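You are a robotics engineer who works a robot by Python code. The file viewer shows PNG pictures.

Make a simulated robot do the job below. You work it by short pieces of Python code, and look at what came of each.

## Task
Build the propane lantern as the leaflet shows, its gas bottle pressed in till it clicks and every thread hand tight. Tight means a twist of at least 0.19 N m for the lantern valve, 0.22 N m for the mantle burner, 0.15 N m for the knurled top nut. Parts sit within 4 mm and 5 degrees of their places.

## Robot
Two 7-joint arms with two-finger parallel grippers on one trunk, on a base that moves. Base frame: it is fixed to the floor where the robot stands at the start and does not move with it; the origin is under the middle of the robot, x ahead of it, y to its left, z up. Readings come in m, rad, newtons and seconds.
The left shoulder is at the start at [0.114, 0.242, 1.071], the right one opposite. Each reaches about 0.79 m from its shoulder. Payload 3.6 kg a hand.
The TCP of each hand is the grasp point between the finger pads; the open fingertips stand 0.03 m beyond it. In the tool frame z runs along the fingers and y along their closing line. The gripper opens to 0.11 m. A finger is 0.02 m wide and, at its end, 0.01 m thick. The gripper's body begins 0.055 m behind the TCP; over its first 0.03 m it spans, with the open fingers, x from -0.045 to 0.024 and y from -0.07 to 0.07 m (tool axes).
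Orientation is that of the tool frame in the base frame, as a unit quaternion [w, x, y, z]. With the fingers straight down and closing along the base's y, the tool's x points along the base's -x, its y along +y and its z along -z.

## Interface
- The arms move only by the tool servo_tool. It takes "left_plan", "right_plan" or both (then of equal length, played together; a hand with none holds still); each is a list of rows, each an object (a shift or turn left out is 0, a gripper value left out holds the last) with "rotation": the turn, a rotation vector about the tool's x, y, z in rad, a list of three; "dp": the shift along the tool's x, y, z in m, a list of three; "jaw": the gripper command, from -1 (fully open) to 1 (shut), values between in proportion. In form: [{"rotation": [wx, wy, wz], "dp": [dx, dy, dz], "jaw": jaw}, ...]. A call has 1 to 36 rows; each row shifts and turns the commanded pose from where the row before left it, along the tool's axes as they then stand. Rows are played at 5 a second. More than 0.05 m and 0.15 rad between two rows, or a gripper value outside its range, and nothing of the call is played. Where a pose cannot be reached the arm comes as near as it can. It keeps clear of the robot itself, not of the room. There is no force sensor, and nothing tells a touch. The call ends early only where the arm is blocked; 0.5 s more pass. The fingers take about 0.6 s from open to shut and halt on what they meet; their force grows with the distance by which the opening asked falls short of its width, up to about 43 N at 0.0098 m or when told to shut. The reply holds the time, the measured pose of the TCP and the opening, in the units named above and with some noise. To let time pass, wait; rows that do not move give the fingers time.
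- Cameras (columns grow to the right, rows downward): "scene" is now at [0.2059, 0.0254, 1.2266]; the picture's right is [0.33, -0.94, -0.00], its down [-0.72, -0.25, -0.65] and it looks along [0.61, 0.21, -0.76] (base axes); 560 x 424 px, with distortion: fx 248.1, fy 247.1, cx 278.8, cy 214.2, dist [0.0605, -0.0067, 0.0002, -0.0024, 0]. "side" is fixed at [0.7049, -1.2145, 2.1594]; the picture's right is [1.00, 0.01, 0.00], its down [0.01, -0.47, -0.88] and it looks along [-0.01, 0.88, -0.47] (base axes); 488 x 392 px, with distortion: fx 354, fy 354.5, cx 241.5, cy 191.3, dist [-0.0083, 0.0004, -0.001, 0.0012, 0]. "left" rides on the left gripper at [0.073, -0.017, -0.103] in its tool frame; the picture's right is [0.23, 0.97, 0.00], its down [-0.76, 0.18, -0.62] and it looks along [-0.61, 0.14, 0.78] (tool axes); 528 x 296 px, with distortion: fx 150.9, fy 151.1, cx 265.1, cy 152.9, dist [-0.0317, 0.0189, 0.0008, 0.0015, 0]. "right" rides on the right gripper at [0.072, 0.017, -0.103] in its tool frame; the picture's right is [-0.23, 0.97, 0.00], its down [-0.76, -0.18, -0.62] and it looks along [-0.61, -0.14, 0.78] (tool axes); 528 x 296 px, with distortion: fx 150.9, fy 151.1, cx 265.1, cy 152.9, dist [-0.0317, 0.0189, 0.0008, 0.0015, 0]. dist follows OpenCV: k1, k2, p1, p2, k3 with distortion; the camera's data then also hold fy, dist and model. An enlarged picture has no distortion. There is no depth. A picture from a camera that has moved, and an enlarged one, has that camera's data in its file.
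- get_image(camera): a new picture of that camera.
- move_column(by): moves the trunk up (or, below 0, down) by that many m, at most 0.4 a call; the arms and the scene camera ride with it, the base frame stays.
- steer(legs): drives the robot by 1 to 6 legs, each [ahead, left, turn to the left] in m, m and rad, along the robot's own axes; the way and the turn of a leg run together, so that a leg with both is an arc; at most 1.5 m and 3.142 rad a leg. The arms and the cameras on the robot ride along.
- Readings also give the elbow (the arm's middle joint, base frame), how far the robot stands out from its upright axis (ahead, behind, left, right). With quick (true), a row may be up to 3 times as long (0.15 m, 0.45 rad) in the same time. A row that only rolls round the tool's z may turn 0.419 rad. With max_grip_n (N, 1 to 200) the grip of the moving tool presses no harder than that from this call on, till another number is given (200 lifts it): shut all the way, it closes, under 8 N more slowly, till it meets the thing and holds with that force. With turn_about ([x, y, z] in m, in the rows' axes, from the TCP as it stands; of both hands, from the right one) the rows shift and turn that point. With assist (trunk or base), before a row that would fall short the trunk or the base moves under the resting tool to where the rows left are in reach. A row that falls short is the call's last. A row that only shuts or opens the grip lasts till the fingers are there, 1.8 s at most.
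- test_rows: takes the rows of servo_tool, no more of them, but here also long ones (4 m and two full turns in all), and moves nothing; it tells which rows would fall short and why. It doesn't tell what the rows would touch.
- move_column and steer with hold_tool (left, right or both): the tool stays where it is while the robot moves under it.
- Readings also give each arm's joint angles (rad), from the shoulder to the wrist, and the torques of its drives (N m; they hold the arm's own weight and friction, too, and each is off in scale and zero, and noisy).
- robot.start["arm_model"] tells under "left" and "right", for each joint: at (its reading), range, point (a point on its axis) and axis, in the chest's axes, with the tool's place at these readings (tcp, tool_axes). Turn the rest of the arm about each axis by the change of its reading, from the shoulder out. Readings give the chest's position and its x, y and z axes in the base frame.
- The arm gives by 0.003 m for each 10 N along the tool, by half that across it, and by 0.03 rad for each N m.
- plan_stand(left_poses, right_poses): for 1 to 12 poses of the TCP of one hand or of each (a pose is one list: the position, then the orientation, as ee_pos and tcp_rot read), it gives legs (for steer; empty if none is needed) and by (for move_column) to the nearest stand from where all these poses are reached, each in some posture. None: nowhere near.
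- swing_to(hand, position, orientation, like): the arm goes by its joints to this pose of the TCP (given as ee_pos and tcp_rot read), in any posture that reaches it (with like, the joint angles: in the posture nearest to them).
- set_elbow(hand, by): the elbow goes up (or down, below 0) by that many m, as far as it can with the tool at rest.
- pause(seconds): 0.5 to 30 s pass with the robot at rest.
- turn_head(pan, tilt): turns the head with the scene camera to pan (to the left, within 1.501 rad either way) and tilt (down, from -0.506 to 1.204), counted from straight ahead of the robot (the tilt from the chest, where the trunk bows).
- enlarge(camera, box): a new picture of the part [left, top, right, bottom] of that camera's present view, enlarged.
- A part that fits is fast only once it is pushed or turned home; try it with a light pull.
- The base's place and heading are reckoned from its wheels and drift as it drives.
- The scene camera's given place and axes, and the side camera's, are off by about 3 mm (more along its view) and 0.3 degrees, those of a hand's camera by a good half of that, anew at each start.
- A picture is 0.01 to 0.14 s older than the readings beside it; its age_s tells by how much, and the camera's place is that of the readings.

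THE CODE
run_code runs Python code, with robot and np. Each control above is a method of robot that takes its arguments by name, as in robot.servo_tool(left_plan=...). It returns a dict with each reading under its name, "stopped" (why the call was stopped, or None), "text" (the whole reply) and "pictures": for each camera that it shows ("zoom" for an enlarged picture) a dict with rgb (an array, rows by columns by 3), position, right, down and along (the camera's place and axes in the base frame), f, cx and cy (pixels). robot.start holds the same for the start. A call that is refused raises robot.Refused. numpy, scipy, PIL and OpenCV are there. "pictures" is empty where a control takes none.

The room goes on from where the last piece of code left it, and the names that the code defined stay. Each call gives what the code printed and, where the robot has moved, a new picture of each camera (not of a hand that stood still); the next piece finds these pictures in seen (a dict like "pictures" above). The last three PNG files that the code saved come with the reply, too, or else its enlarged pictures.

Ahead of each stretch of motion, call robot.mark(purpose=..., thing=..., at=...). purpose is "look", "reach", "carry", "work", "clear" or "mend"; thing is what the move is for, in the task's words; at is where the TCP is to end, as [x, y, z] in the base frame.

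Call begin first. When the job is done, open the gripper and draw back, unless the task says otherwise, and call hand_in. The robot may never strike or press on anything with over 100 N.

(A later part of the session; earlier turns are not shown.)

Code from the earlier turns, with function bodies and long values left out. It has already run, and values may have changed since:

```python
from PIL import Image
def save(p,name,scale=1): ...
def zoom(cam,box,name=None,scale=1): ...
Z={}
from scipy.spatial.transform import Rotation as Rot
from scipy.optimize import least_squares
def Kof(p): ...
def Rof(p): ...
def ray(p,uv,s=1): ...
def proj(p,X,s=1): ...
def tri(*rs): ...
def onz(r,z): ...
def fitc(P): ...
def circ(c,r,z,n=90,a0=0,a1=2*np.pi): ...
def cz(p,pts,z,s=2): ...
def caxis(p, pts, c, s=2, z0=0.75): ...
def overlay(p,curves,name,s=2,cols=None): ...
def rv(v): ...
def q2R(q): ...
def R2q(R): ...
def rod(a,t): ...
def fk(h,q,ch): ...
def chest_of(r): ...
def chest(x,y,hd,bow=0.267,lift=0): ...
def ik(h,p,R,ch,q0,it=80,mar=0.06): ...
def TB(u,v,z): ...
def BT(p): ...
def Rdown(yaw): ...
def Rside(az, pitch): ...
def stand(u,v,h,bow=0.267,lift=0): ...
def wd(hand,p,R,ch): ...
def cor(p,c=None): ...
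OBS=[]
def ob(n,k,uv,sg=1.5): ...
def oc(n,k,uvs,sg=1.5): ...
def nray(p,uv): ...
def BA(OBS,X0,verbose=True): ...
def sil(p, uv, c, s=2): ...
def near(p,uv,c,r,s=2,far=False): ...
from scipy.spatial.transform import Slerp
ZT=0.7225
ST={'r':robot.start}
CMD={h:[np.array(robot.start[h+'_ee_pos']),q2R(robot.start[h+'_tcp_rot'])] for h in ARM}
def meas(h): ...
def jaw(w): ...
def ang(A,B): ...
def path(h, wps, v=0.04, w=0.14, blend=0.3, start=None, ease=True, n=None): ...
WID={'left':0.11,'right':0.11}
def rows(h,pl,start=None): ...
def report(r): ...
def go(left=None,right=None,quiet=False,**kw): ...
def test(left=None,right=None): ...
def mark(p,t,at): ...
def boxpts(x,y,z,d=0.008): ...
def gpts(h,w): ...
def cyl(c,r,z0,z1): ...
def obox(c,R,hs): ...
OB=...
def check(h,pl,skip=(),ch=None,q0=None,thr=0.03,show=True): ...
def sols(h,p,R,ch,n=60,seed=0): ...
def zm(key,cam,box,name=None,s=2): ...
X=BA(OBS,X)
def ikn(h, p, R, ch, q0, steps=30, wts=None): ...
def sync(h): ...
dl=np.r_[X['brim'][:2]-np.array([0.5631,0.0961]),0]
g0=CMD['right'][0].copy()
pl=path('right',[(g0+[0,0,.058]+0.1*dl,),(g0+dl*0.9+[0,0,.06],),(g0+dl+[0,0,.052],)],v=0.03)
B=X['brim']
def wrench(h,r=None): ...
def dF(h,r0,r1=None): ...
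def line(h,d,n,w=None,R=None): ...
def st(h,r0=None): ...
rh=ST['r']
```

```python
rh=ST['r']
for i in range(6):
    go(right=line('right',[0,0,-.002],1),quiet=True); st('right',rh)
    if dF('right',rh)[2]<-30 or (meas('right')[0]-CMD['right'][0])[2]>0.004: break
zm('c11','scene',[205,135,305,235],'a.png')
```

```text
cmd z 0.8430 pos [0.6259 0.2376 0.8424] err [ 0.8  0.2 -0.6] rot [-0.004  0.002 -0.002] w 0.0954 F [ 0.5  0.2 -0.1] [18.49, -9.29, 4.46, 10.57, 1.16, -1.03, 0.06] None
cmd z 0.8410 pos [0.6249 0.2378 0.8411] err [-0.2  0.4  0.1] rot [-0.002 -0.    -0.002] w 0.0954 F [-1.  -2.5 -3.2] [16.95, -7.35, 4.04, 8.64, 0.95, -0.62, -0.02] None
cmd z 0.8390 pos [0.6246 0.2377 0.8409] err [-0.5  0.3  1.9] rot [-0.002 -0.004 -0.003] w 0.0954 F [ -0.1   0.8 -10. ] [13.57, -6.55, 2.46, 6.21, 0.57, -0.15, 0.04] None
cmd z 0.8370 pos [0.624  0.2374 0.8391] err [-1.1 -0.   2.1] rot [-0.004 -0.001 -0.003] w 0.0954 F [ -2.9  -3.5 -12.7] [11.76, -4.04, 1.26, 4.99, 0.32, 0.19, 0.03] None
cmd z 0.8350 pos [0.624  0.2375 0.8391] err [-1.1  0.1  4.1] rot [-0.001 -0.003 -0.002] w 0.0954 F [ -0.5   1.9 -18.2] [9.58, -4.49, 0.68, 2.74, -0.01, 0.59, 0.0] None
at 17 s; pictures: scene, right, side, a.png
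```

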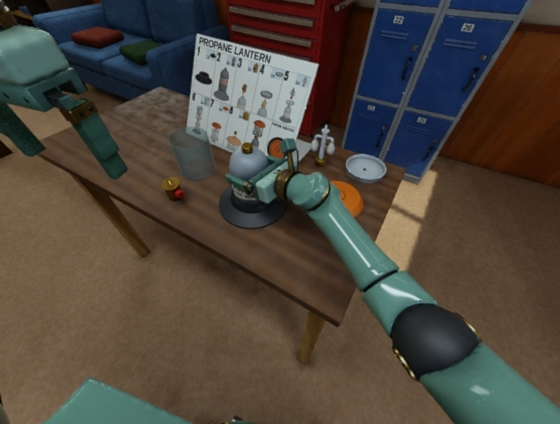

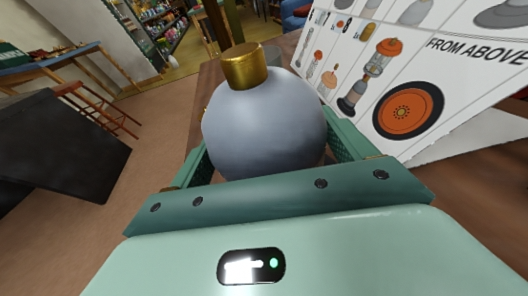

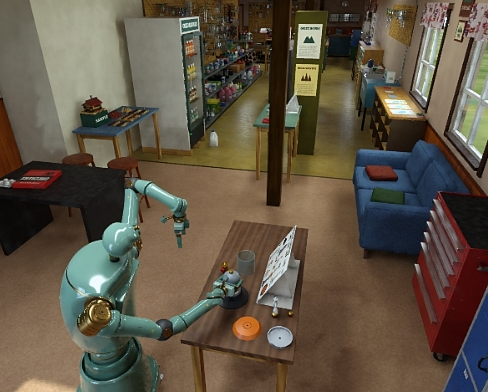

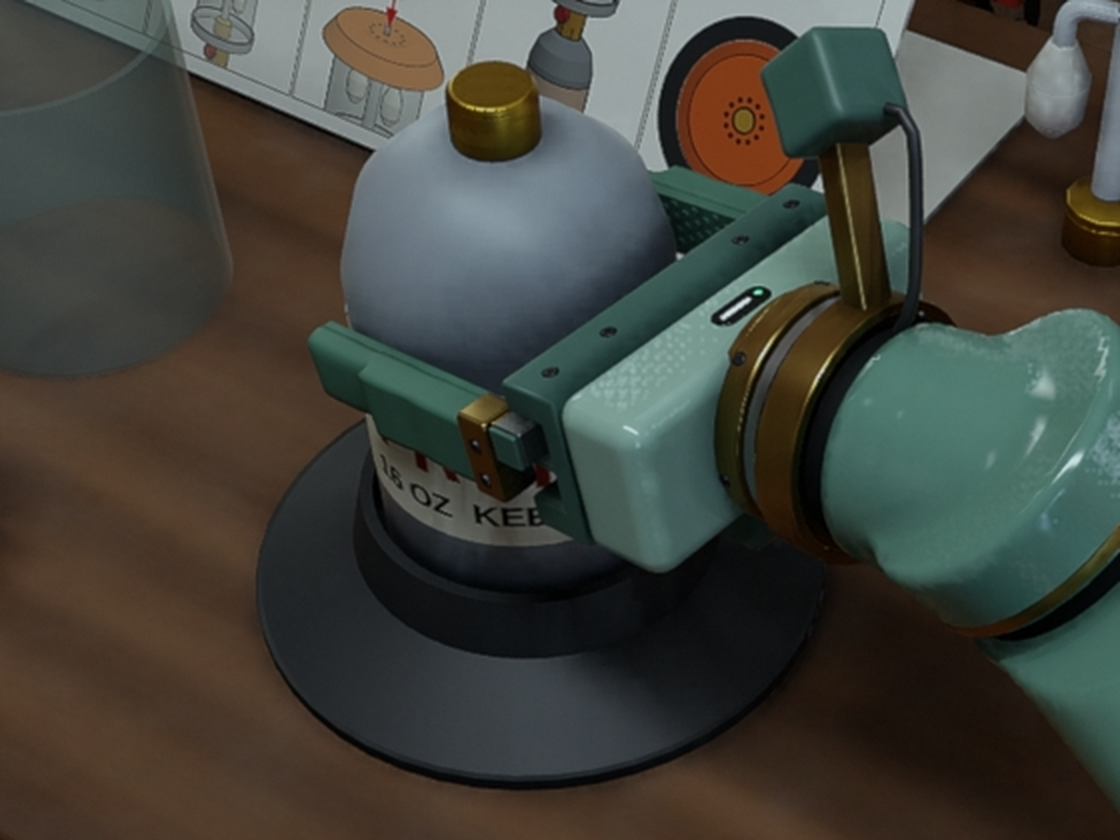

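```python
go(right=line('right',[0,0,.0115],3),quiet=True); st('right',rh)
zm('c12','scene',[205,135,305,235],'a.png')
print(near(Z['c11'],(530,786),B,.0925),near(Z['c12'],(530,786),B,.0925))
a=Z['c11']['rgb'];b=Z['c12']['rgb']
Image.fromarray(np.concatenate([a[280:410,110:430],b[280:410,110:430]]).astype(np.uint8)).resize((960,780),Image.LANCZOS).save('a.png')
```

```text
cmd z 0.8465 pos [0.625  0.2367 0.8441] err [-0.1 -0.7 -2.4] rot [-0.008  0.002 -0.005] w 0.0954 F [-0.1 -0.1  2.4] [19.89, -10.09, 4.56, 11.64, 1.34, -1.15, -0.05] None
[0.5415 0.2125 0.7213] [0.5415 0.2124 0.7216]
at 18 s; pictures: scene, right, side, a.png
```

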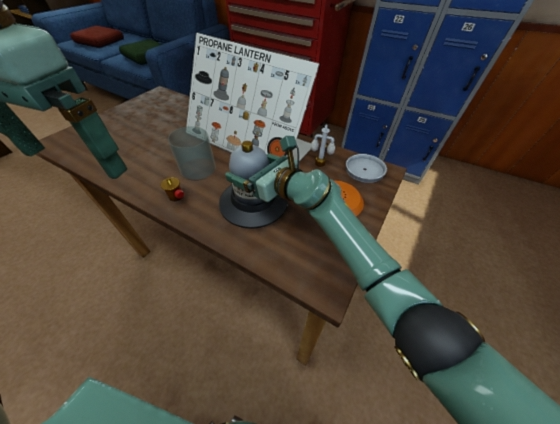

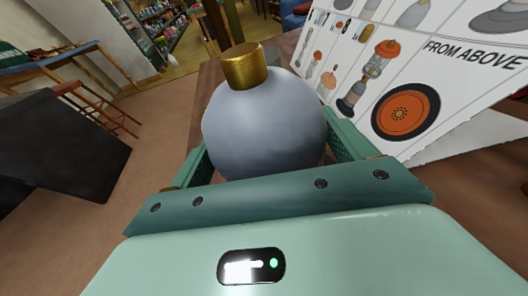

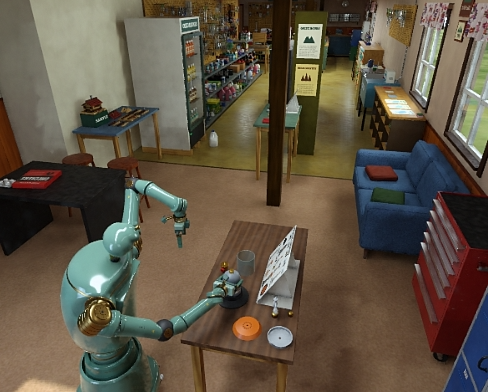

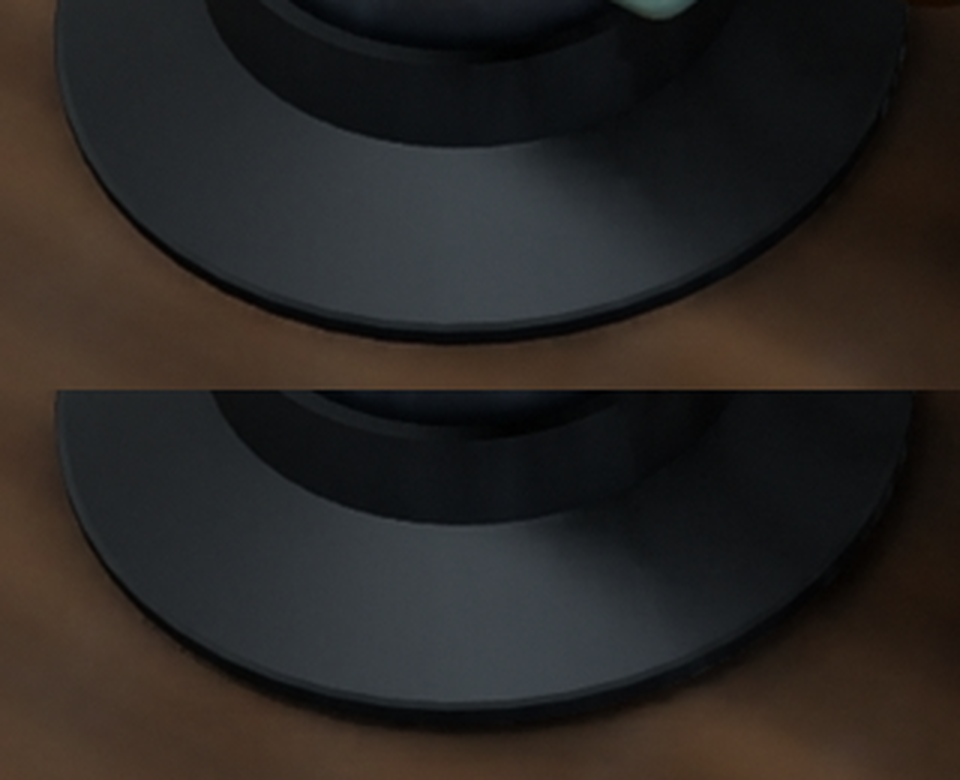

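```python
mark('carry','gas bottle',CMD['right'][0]-[0,0,.0075])
go(right=line('right',[0,0,-.0078],3),quiet=True); st('right',rh)
sync('left')
for k in ['bottle','neck']: OB.pop(k)
OB['bottle']=cyl(B,.048,ZT,.885); OB['neck']=cyl(B,.012,ZT,.907)
vp=np.array([0.5770,0.4563,0.780]); Rv=Rdown(np.radians(38))
pl=path('left',[(vp+[-.02,-.01,.11],Rv,0.075),(vp+[0,0,.045],Rv,0.075)])
pl2=path('left',[(vp,)],start=pl[-1],v=.02)
Q=check('left',pl+pl2,skip=['valve'])
ch=chest_of(ST['r'])
for ps in [38,90,130]:
    q,e=ik('left',np.r_[B[:2],.975],Rdown(np.radians(ps)),ch,Q[-1]); print(ps,np.round(q,2),e,fk('left',q,ch)[2][3])
test(left=pl+pl2)
```

```text
cmd z 0.8387 pos [0.6249 0.2381 0.841 ] err [-0.2  0.7  2.3] rot [-0.003 -0.002 -0.   ] w 0.0954 F [-0.7  0.9 -4.9] [16.09, -8.22, 2.32, 9.02, 0.86, -0.53, 0.16] None
left 16 rows; ik err 0.0001 q end [-0.9   2.4   0.35  1.26  2.58 -1.02  0.98] elbow [0.3432 0.4448 1.1404] 
  near: {('body', 'globe'): (0.0043, 15), ('fing', 'table'): (0.0275, 15)}
38 [-1.09  2.51  1.67  1.29  2.37 -2.16  2.09] 0.0075050154420419285 [0.3764 0.4037 1.1306]
90 [-1.09  2.51  1.66  1.29  2.37 -2.16  2.94] 0.007117138686012253 [0.3764 0.4037 1.1305]
130 [-0.67  2.51  0.76  1.39  2.68 -1.36  2.94] 0.056662913133195 [0.3384 0.411  1.211 ]
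16 rows: every row is in reach
at 19 s; pictures: scene, right, side
```

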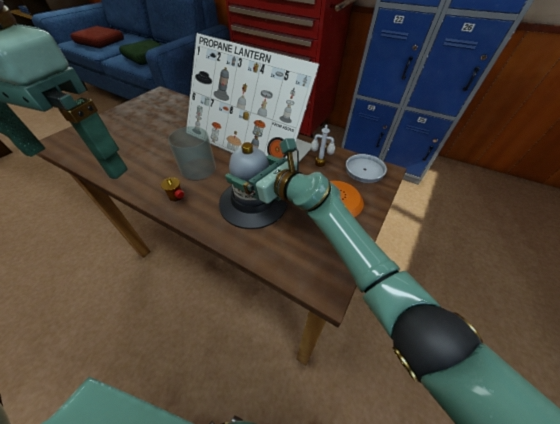

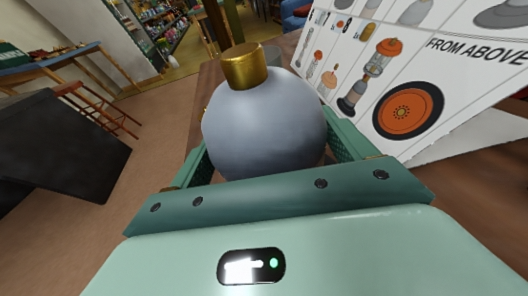

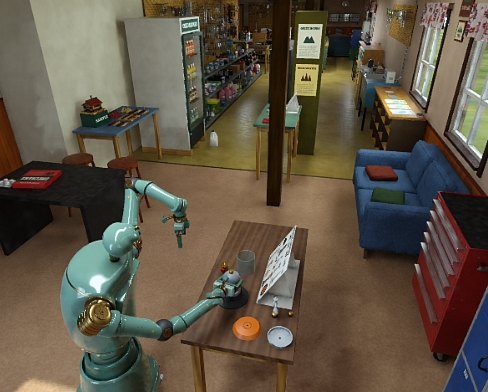

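```python
np.set_printoptions(precision=4,suppress=True,linewidth=160)
top=np.r_[B[:2],.975]
print(np.round(sols('left',top,Rdown(np.radians(38)),ch,50),2))
print(np.round(sols('left',vp,Rv,ch,40),2))
pl3=path('left',[(vp+[0,0,.12],),(top+[0,0.04,0.03],Rdown(np.radians(60))),(top,),(top-[0,0,.03],)],start=pl2[-1])
test(left=pl+pl2+pl3)
```

```text
[[ 1.67  0.5  -0.93  1.24  2.46 -2.8   2.51  0.4   0.37  1.04]
 [ 1.69  0.51 -0.96  1.24  2.44 -2.74  2.47  0.4   0.37  1.05]
 [ 1.71  0.52 -1.    1.24  2.42 -2.69  2.42  0.4   0.38  1.05]
 [ 1.88  0.59 -1.33  1.24  2.38 -2.33  2.18  0.39  0.39  1.09]
 [ 1.96  0.6  -1.47  1.24  2.39 -2.2   2.1   0.39  0.39  1.11]
 [ 2.01  0.6  -1.55  1.24  2.41 -2.14  2.05  0.38  0.39  1.12]
 [ 2.05  0.6  -1.62  1.24 -2.14  2.08 -2.54  0.38  0.39  1.13]
 [ 2.05  0.6  -1.63  1.24  2.42 -2.08  2.02  0.38  0.39  1.13]
 [ 2.15  0.59 -1.8   1.24 -1.95  1.96 -2.49  0.38  0.39  1.15]
 [ 2.31  0.53 -2.11  1.24 -1.64  1.75 -2.45  0.37  0.38  1.19]
 [ 2.45  0.43 -2.42  1.24  2.76 -1.55  1.59  0.37  0.35  1.22]
 [ 2.47  0.41 -2.47  1.24 -1.24  1.53 -2.48  0.36  0.35  1.23]]
[[ 0.96  0.45  0.11  1.26  1.43 -2.69  1.54  0.32  0.38  0.87]
 [ 0.95  0.53 -0.01  1.26  1.51 -2.6   1.57  0.31  0.4   0.88]
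 [ 1.11  0.08  0.67  1.26  0.58 -2.58  0.99  0.36  0.28  0.88]
 [ 1.18  0.    0.81  1.26  1.54  2.46  2.03  0.37  0.26  0.9 ]
 [ 0.98  0.7  -0.28  1.26  1.65 -2.38  1.56  0.3   0.44  0.91]
 [ 1.24 -0.05  0.92  1.26  0.1  -2.36  0.66  0.38  0.25  0.91]
 [ 1.01  0.76 -0.38  1.26  1.68 -2.3   1.55  0.29  0.45  0.92]
 [ 1.28 -0.08  1.01  1.26 -0.04 -2.28  0.56  0.39  0.24  0.92]
 [ 1.08  0.85 -0.59  1.26  1.75 -2.15  1.53  0.29  0.47  0.94]
 [ 1.38 -0.13  1.17  1.26 -0.3  -2.13  0.4   0.4   0.23  0.94]
 [ 1.58 -0.18  1.51  1.26  1.24  1.83  2.15  0.42  0.22  0.99]
 [ 1.43  1.01 -1.26  1.26 -2.31  1.77 -2.81  0.29  0.49  1.  ]
 [ 1.9   0.99 -2.03  1.26  2.14 -1.42  1.29  0.31  0.49  1.07]
 [ 1.91 -0.1   2.05  1.26  0.95  1.36  2.34  0.43  0.24  1.08]
 [ 1.93 -0.09  2.09  1.26 -1.46 -1.33 -0.04  0.43  0.24  1.09]
 [ 2.01  0.95 -2.23  1.26 -1.66  1.32 -2.64  0.31  0.48  1.09]
 [ 2.04  0.94 -2.28  1.26 -1.62  1.29 -2.64  0.32  0.48  1.09]
 [-1.09  2.21  0.84  1.26  2.25 -1.28  1.22  0.32  0.48  1.09]
 [-1.03  2.25  0.7   1.26  2.32 -1.21  1.17  0.32  0.47  1.11]
 [ 2.14  0.87 -2.5   1.26  2.36 -1.18  1.14  0.33  0.47  1.11]
 [ 2.07  0.01  2.35  1.26  0.71  1.12  2.51  0.42  0.27  1.12]]
29 rows: every row is in reach
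at 19 s; pictures: scene, side
```

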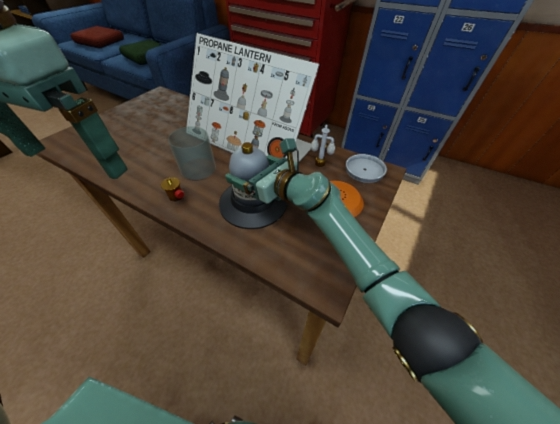

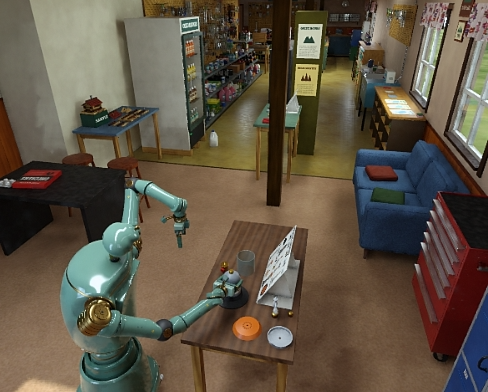

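```python
q0=np.array(ST['r']['left_joint angles'])
tg=vp+[-.02,0,.13]
for seed in [(2.2,.85,-2.2,1.3,2.3,-1.4,1.4),(1.9,1.0,-1.7,1.3,2.2,-1.7,1.6)]:
    q1,e=ik('left',tg,Rv,ch,seed); print(np.round(q1,2),e,fk('left',q1,ch)[2][3])
    for s in np.linspace(0,1,7):
        p,R,P,A=fk('left',q0+(q1-q0)*s,ch); print('  ',p,R[:,2],P[3])
```

```text
[ 2.38  1.05 -2.28  1.43  2.37 -1.66  1.42] 2.583292707061326e-06 [0.2745 0.5013 1.1443]
   [0.3613 0.341  1.0549] [ 0.0001  0.0003 -1.    ] [0.1028 0.4618 1.2942]
   [0.3729 0.4157 1.0436] [ 0.1418 -0.2042 -0.9686] [0.0619 0.5103 1.224 ]
   [0.3918 0.4547 0.9948] [ 0.2035 -0.3742 -0.9047] [0.0647 0.5417 1.1473]
   [0.4285 0.4522 0.9359] [ 0.1721 -0.4791 -0.8607] [0.1067 0.5546 1.0892]
   [0.4738 0.429  0.8924] [ 0.0813 -0.4725 -0.8775] [0.1707 0.5501 1.0675]
   [0.5179 0.4208 0.8782] [ 0.0035 -0.3129 -0.9497] [0.2338 0.5312 1.0881]
   [0.557  0.4563 0.91  ] [ 0. -0. -1.] [0.2745 0.5013 1.1443]
[ 2.01  1.13 -1.73  1.43  2.27 -1.93  1.58] 4.02359537683041e-05 [0.2728 0.5114 1.0942]
   [0.3613 0.341  1.0549] [ 0.0001  0.0003 -1.    ] [0.1028 0.4618 1.2942]
   [0.3756 0.4143 1.0521] [ 0.1291 -0.1346 -0.9824] [0.0695 0.5068 1.2324]
   [0.3914 0.4647 1.0162] [ 0.1889 -0.248  -0.9501] [0.069  0.5377 1.164 ]
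   [0.4208 0.4826 0.9651] [ 0.1773 -0.3248 -0.929 ] [0.1    0.553  1.1054]
   [0.4629 0.4746 0.9205] [ 0.1126 -0.3309 -0.9369] [0.1538 0.5527 1.0703]
   [0.5102 0.459  0.8983] [ 0.0366 -0.2283 -0.9729] [0.2164 0.5382 1.0665]
   [0.557  0.4563 0.91  ] [ 0.0001 -0.     -1.    ] [0.2728 0.5114 1.0942]
at 19 s; pictures: none, as the robot has not moved
```

```python
def swing(h,p,R,like):
    r=robot.swing_to(hand=h,position=[float(a) for a in p],orientation=R2q(R),like=[float(a) for a in like]); ST['r']=r
    CMD[h]=[np.array(p,float),R.copy()]; report(r); return r
mark('reach','lantern valve',vp)
tg=vp+[-.01,0,.10]
q1,e=ik('left',tg,Rv,ch,(2.25,1.0,-2.2,1.4,2.35,-1.6,1.4))
r=swing('left',tg,Rv,q1)
zm('l5','left',[200,60,340,190],'a.png')
```

```text
left pos [0.5671 0.4567 0.8805] err mm [0.1 0.4 0.5] rot err [ 0.002  0.001 -0.005] w 0.1099 
   q [2.18, 1.049, -2.117, 1.372, 2.279, -1.637, 1.405] tau [12.83, -3.61, 6.36, -2.07, 0.01, 0.17, -0.16] elbow [0.283, 0.4995, 1.1203]
right pos [0.6237 0.2376 0.8406] err mm [-1.4  0.2  1.9] rot err [-0.002 -0.    -0.002] w 0.0954 
   q [1.068, -0.3, -0.782, 0.859, -1.965, 0.545, -1.114] tau [12.96, -6.29, 2.37, 5.57, 0.61, 0.0, -0.07] elbow [0.3352, -0.1304, 0.8853]
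t 23.2 stopped None chest [0.0939, 0.0003, 1.0829] base [0.0038, -0.0008, -0.002]
at 23 s; pictures: scene, left, side, a.png
```

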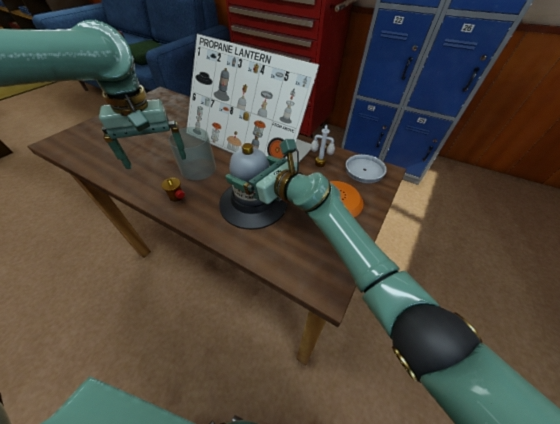

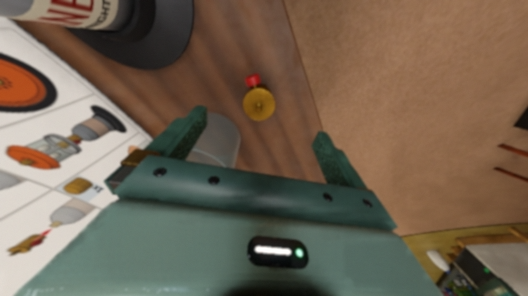

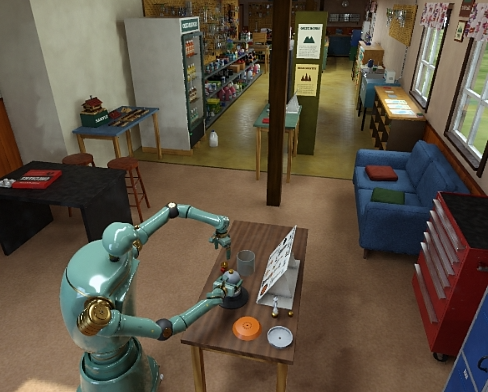

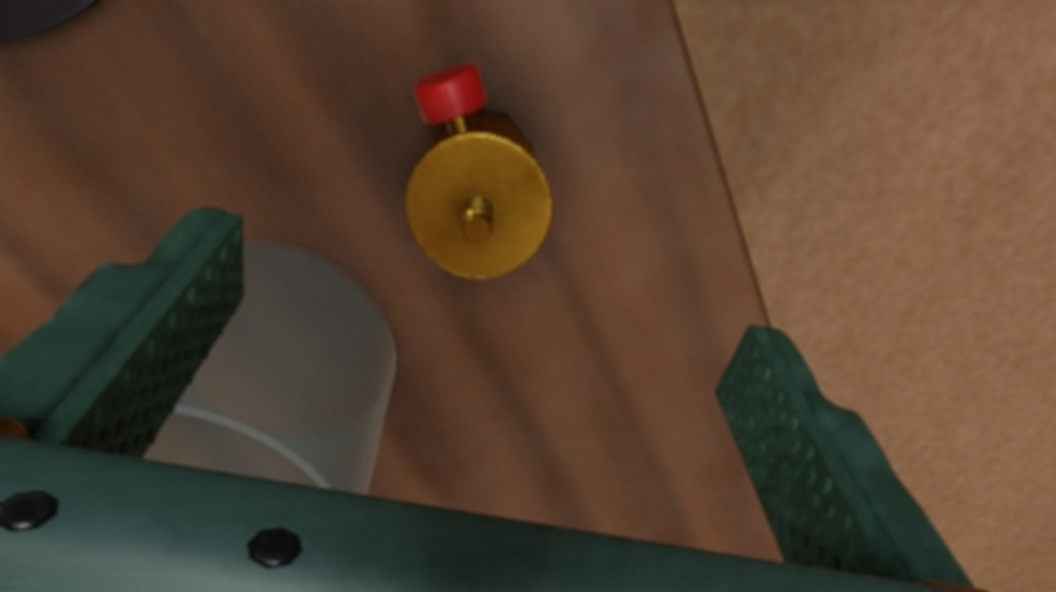

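```python
ob('vt','l5',(478,228),2); oc('vf','l5',[(406,205),(551,207),(478,132),(479,278)],1.5)
ob('neck2','r7',(438,184),3); ob('vt','r7',(321,282),1.5); ob('ch','r7',(977,555),1.5); ob('vt','r8',(301,436),1.5)
X=BA(OBS,X)
p,R=meas('left')
tips=np.array([[.01,-.055,.03],[-.01,-.055,.03],[.01,.055,.03],[-.01,.055,.03]])
print(proj(cor(Z['l5']),tips@R.T+p,2)); print(proj(Z['l5'],tips@R.T+p,2))
```

```text
rms 0.4451816224375791 max 2.3775396460250304
scene [ 0.0009  0.0002 -0.0046 -0.0017  0.0014 -0.0019] [0.0012 0.0011 0.0014 0.0016 0.0016 0.0015]
side [-0.0008  0.0002 -0.0005 -0.0023 -0.0028  0.0008] [0.0019 0.0019 0.0031 0.001  0.001  0.0019]
left [ 0.0013  0.0011 -0.002  -0.0013  0.002  -0.0003] [0.0008 0.0008 0.0013 0.0016 0.0016 0.0016]
right [-0.0009  0.0003  0.0026 -0.0011 -0.0019 -0.0002] [0.0007 0.0006 0.0013 0.0015 0.0015 0.0015]
lc [0.7629 0.1949 0.7231] [0.0016 0.0011 0.0017]
vt [0.5774 0.4583 0.7849] [0.0008 0.0009 0.0012]
knob [0.5635 0.4262 0.7526] [0.0012 0.0017 0.0019]
bt [0.8564 0.1081 0.8565] [0.0012 0.0007 0.0011]
bf [0.8567 0.1079 0.8402] [0.0013 0.0007 0.0011]
neck [0.5351 0.0373 0.9015] [0.0009 0.0006 0.0011]
ch [0.7133 0.0267 0.7427] [0.001  0.0005 0.0011]
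tc [ 0.3883 -0.0398  0.7157] [0.0015 0.0014 0.0029]
brim [0.6286 0.2458 0.7619 0.055 ] [0.0009 0.0007 0.0011 0.0002]
vf [0.5779 0.4585 0.77   0.0239] [0.0008 0.0008 0.0013 0.0002]
grim [0.7058 0.464  0.833  0.0538] [0.0011 0.0012 0.0013 0.0003]
neck2 [0.5631 0.0966 0.9028] [0.0008 0.0007 0.001 ]
th [ 0.8719 -0.0312  0.7236] [0.0013 0.0007 0.0012]
trim [ 0.872  -0.0312  0.7361  0.0608] [0.0013 0.0007 0.0011 0.0003]
[[246.6614 211.6278]
 [246.6998 297.8368]
 [746.5243 321.3604]
 [710.0706 391.2888]]
[[250.9746 215.3589]
 [250.7765 302.4153]
 [757.0744 325.8268]
 [719.5065 396.3893]]
at 23 s; pictures: none, as the robot has not moved
```

```python
vp=np.array([0.5777,0.4584,0.780]); OB['globe']=cyl(X['grim'],.054,ZT,.834)
Rv=Rdown(np.radians(33))
pl=path('left',[(vp+[0,0,.045],Rv,0.072),(vp,Rv,0.072)],v=.022)
check('left',pl,skip=['valve'])
pl+=[(vp,Rv,0.072),(vp,Rv,0.0)]
r=go(left=pl)
zm('l6','left',[200,60,340,190],'a.png')
zm('c13','scene',[145,150,205,210],'b.png')
```

```text
left 7 rows; ik err 0.0001 q end [ 1.93  0.97 -2.1   1.23  2.17 -1.38  1.17] elbow [0.3101 0.4852 1.0773] 
  near: {('body', 'globe'): (0.0116, 6), ('fing', 'table'): (0.0275, 6)}
left pos [0.5778 0.4578 0.7786] err mm [ 0.1 -0.6 -1.4] rot err [-0.001  0.004 -0.   ] w 0.0469 
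   q [1.951, 0.972, -2.129, 1.246, 2.18, -1.365, 1.171] tau [14.52, -1.29, 5.95, -1.98, -0.03, 0.16, -0.12] elbow [0.3081, 0.484, 1.0773]
right pos [0.6236 0.2376 0.8406] err mm [-1.5  0.2  1.9] rot err [-0.004 -0.    -0.004] w 0.0954 
   q [1.07, -0.293, -0.791, 0.88, -1.995, 0.546, -1.075] tau [12.73, -5.17, 2.78, 5.76, 0.61, -0.14, 0.06] elbow [0.3378, -0.1318, 0.883]
t 25.9 stopped None chest [0.0956, 0.0003, 1.0799] base [0.0038, -0.0008, -0.002]
at 26 s; pictures: scene, left, side, a.png, b.png
```

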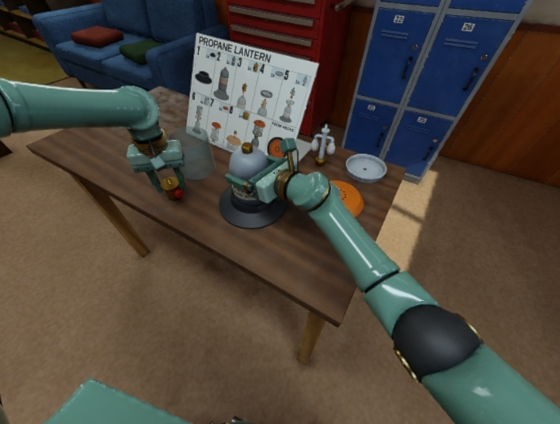

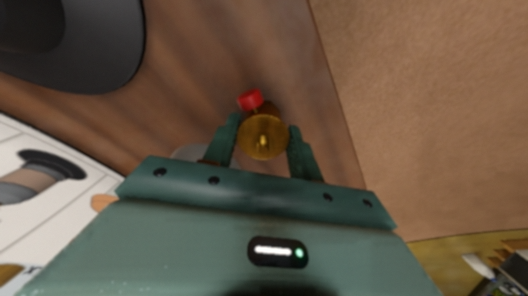

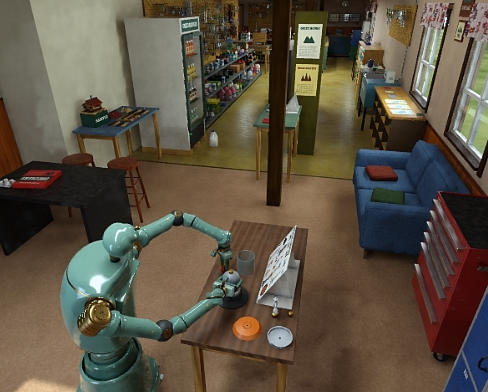

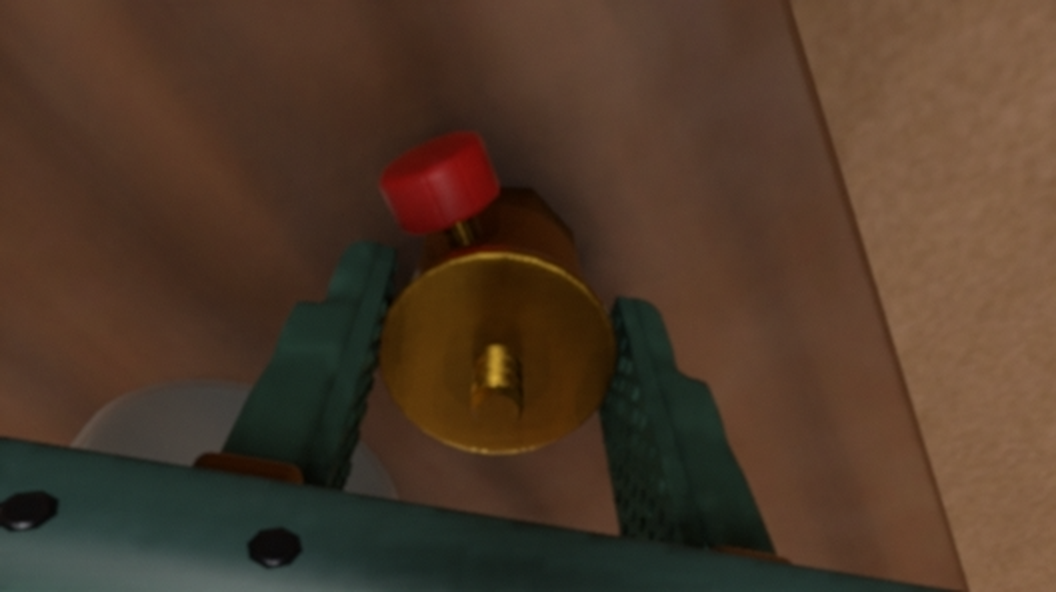

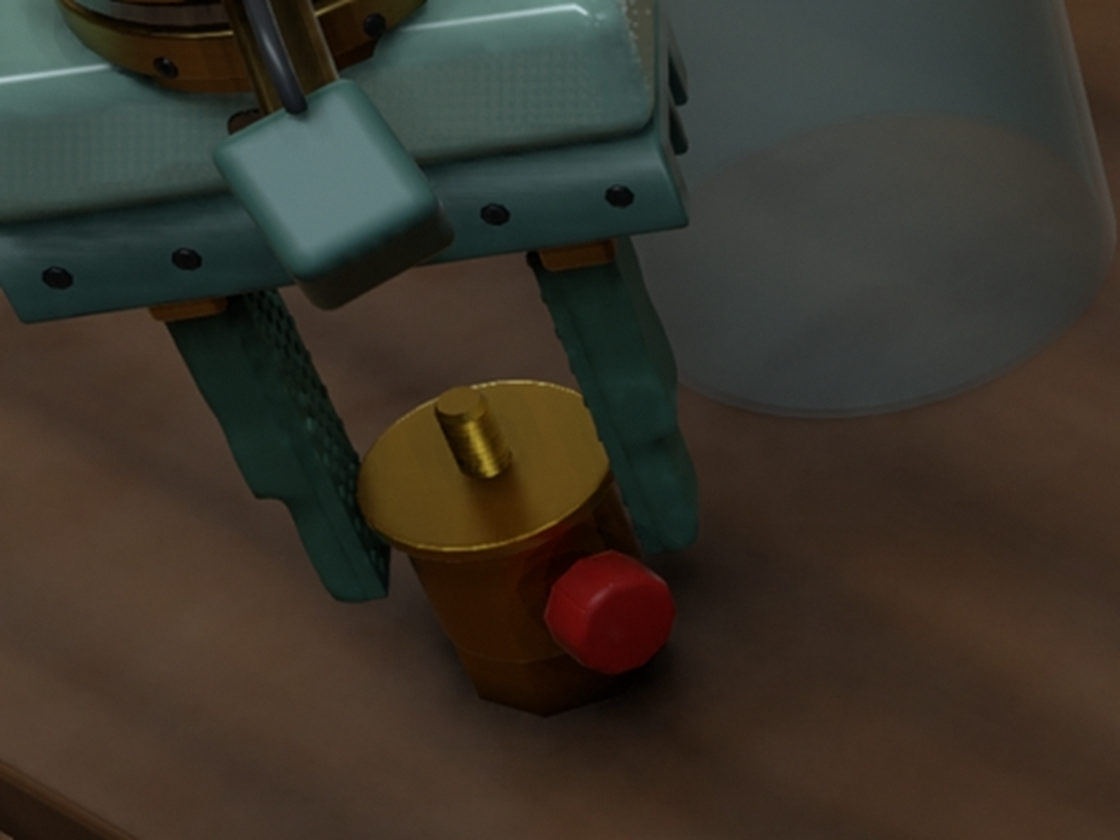

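```python
pn=np.array([0.6275,0.2455,0.972]); Rn=Rdown(np.radians(85))
pl=path('left',[(vp+[0,-.005,.10],Rdown(np.radians(36))),(np.array([.60,.36,.985]),Rdown(np.radians(62))),(pn+[0,0,.018],Rn),(pn,Rn,None,.5)],v=.035)
check('left',pl,skip=['valve']); test(left=pl)
mark('carry','lantern valve',pn-[0,0,.01])
r=go(left=pl); print([l for l in r['text'].split('\n') if 'allow' in l])
zm('r9','right',[170,0,340,96],'a.png')
zm('c14','scene',[222,108,272,163],'b.png')
zm('l7','left',[200,60,340,190],'c.png')
```

```text
left 14 rows; ik err 0.0001 q end [ 2.38  0.49 -2.27  1.25  2.66 -1.64  2.5 ] elbow [0.3686 0.3684 1.2032] 
  near: {('body', 'globe'): (0.0168, 0)}
14 rows: every row is in reach
left pos [0.6287 0.2462 0.9716] err mm [ 1.2  0.7 -0.4] rot err [-0.003  0.003 -0.005] w 0.0469 
   q [2.283, 0.543, -2.084, 1.25, 2.559, -1.745, 2.597] tau [17.34, -0.74, 6.09, -3.13, -0.01, 0.13, -0.16] elbow [0.3742, 0.3826, 1.1803]
right pos [0.6237 0.2377 0.8406] err mm [-1.4  0.3  1.9] rot err [-0.004 -0.001 -0.003] w 0.0954 
   q [1.063, -0.302, -0.773, 0.869, -1.991, 0.553, -1.103] tau [13.14, -5.35, 2.06, 5.7, 0.5, -0.12, 0.04] elbow [0.3385, -0.1302, 0.884]
t 29.1 stopped None chest [0.0953, 0.0002, 1.0815] base [0.0038, -0.0008, -0.002]
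["left joints allow a turn about the tool's z of: [6.283, -0.698]"]
at 29 s; pictures: scene, left, side, a.png, b.png, c.png
```

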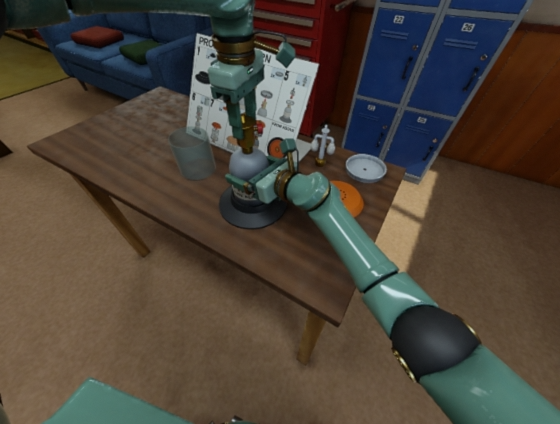

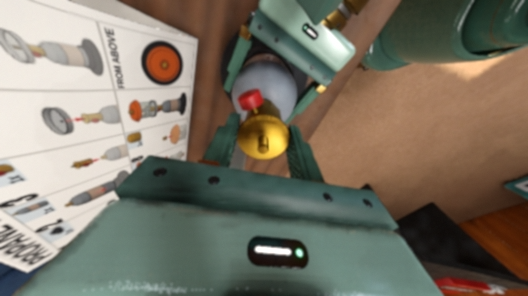

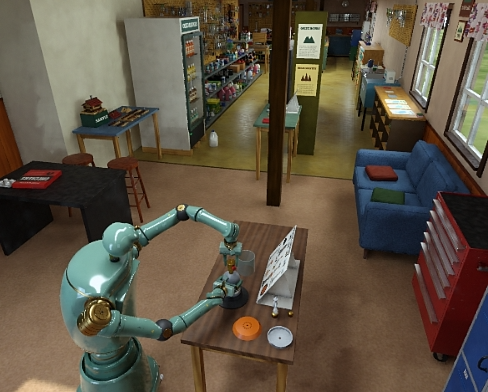

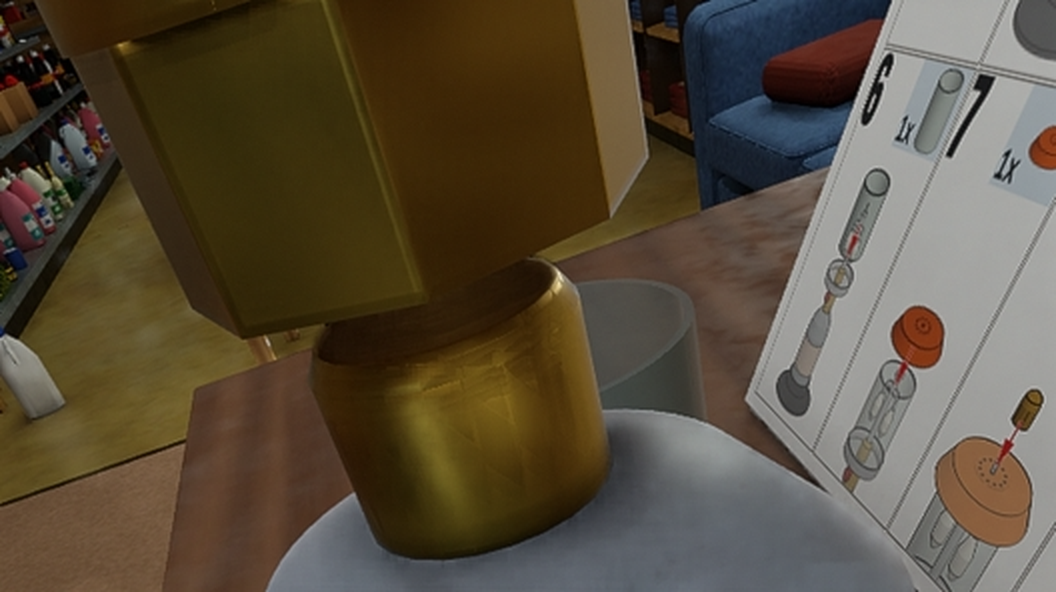

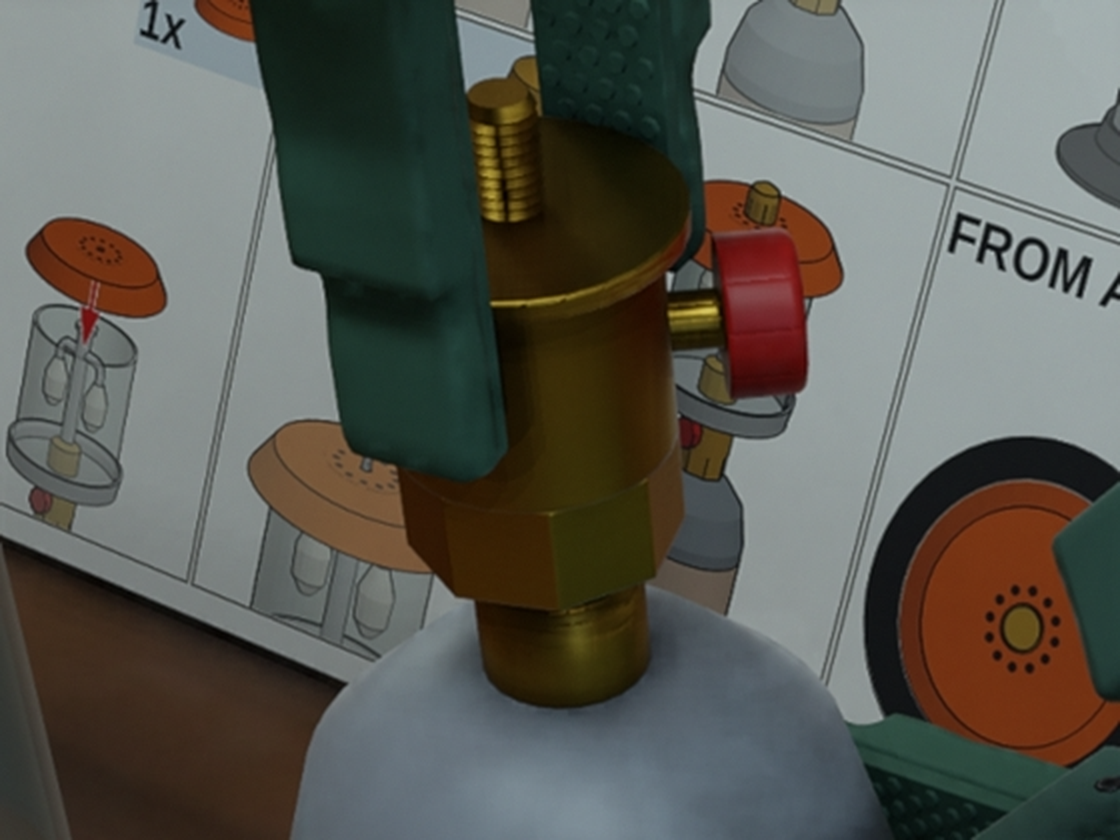

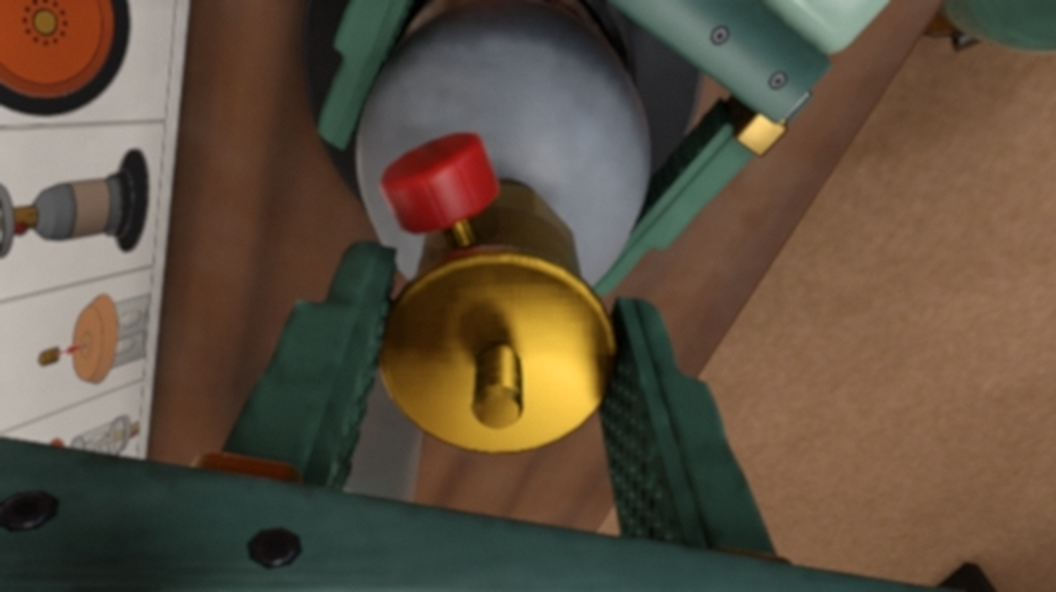

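```python
zm('s7','side',[215,250,250,285],'a.png')
def axfit(obs,c0,r0,fix_r=False):
    def f(x): return [abs(sil_(p,q,x[:2]))-(r0 if fix_r else x[2]) for p,q in obs]+[1e-3*(x[2]-r0)]
    s=least_squares(f,np.r_[c0[:2],r0],x_scale=1e-3); return s.x,np.round(s.fun[:-1]*1e3,2)
def sil_(p,uv,c):
    o,v=ray(cor(p),uv,2); n=np.array([v[1],-v[0]]);n/=np.linalg.norm(n); return (o[:2]-c)@n
nx,res=axfit([(Z['r9'],q) for q in [(311,385),(368,530),(579,297),(609,455)]]+[(Z['c14'],q) for q in [(477,610),(482,660),(646,590),(651,650)]],B,.012); print('neck',nx,res)
print('neck top z',near(Z['r9'],(430,358),nx,.0105),'foot',near(Z['r9'],(500,552),nx,.012),near(Z['c14'],(566,708),nx,.012))
def octfit(views,x0,n=8):
    def f(x):
        a=x[4]+np.arange(n)*2*np.pi/n; P=np.c_[x[0]+x[3]*np.cos(a),x[1]+x[3]*np.sin(a),np.full(n,x[2])]; out=[]
        for p,qs,k0 in views:
            uv=proj(cor(p),P,2); out+=[(uv[(k0+i)%n]-q)*np.linalg.norm(x[:3]-p['position'])/p['f']/2 for i,q in enumerate(qs)]
        return np.concatenate(out)
    s=least_squares(f,x0,x_scale=[1e-3]*4+[.1]); return s.x,np.sqrt(np.mean(s.fun**2))
for k in [-1,0]:
    print(octfit([(Z['r9'],[(190,305),(243,338),(427,303),(610,218),(648,158)],0),(Z['c14'],[(408,541),(455,597),(555,611),(655,577),(684,520)],k)],[.628,.245,.915,.02,np.radians(160)]))
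```

```text
neck [0.6279 0.2449 0.0123] [-0.21  0.19  0.08 -0.11 -0.1   0.13  0.05 -0.02]
neck top z [0.6241 0.2351 0.9069] foot [0.6243 0.2334 0.8911] [0.6168 0.2403 0.891 ]
(array([0.6289, 0.2464, 0.9123, 0.0199, 2.8527]), np.float64(0.000250598638287425))
(array([0.6325, 0.2518, 0.9104, 0.0208, 2.5141]), np.float64(0.004342299171117529))
at 29 s; pictures: a.png
```

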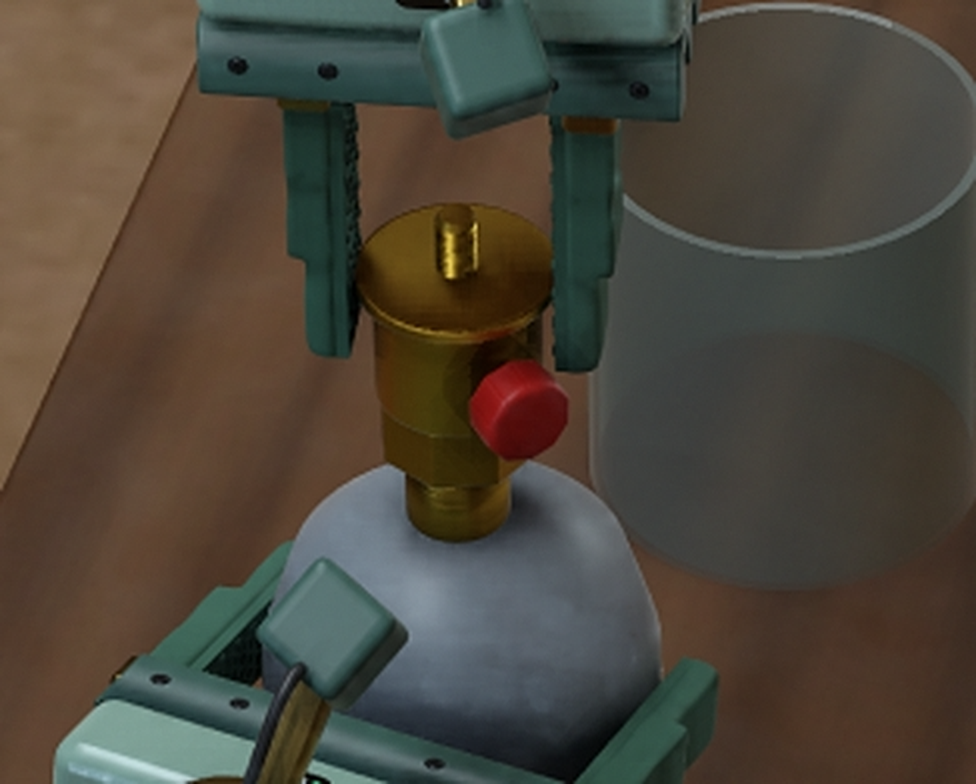

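```python
rl=ST['r']
go(left=line('left',[-.0006,-.0012,-.004],2),quiet=True); st('left',rl)
for i in range(6):
    go(left=line('left',[0,0,-.0025],1),quiet=True); st('left',rl)
    if (meas('left')[0]-CMD['left'][0])[2]>0.0012: break
zm('r10','right',[170,0,340,96],'a.png')
zm('c15','scene',[222,108,272,163],'b.png')
```

```text
cmd z 0.9680 pos [0.628  0.245  0.9677] err [ 1.1  0.7 -0.3] rot [-0.003  0.003 -0.005] w 0.0469 F [ 0.3 -0.2 -0.6] [17.06, -0.7, 6.07, -3.02, -0.01, 0.19, -0.13] None
cmd z 0.9655 pos [0.6284 0.2445 0.9639] err [ 1.5  0.2 -1.6] rot [-0.003  0.003 -0.005] w 0.0469 F [ 0.2 -0.1 -0. ] [17.39, -0.71, 6.12, -3.07, -0.02, 0.18, -0.1] None
cmd z 0.9630 pos [0.6274 0.2438 0.9635] err [ 0.5 -0.5  0.5] rot [-0.003  0.003 -0.005] w 0.0469 F [ 0.1 -0.2 -0.2] [17.27, -1.02, 6.07, -3.06, -0.01, 0.14, -0.1] None
cmd z 0.9605 pos [0.6269 0.2422 0.9597] err [-0.  -2.1 -0.8] rot [-0.003  0.003 -0.005] w 0.0469 F [-0.  -0.1 -0.3] [17.17, -0.65, 6.11, -3.07, 0.01, 0.15, -0.1] None
cmd z 0.9580 pos [0.6262 0.2433 0.958 ] err [-0.7 -1.  -0. ] rot [-0.003  0.003 -0.005] w 0.0469 F [ 0.  -0.   0.4] [17.7, -0.7, 6.01, -3.07, -0.01, 0.17, -0.1] None
cmd z 0.9555 pos [0.6275 0.2432 0.9562] err [ 0.6 -1.1  0.7] rot [-0.003  0.003 -0.005] w 0.0469 F [-0.  -0.   0.4] [17.68, -0.64, 6.03, -3.04, 0.0, 0.18, -0.1] None
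cmd z 0.9530 pos [0.6274 0.2445 0.9546] err [0.5 0.2 1.6] rot [-0.003  0.003 -0.005] w 0.0469 F [ 2.  -0.4 -3.1] [15.7, -0.71, 5.9, -3.41, -0.11, 0.31, -0.18] None
at 33 s; pictures: scene, left, side, a.png, b.png
```

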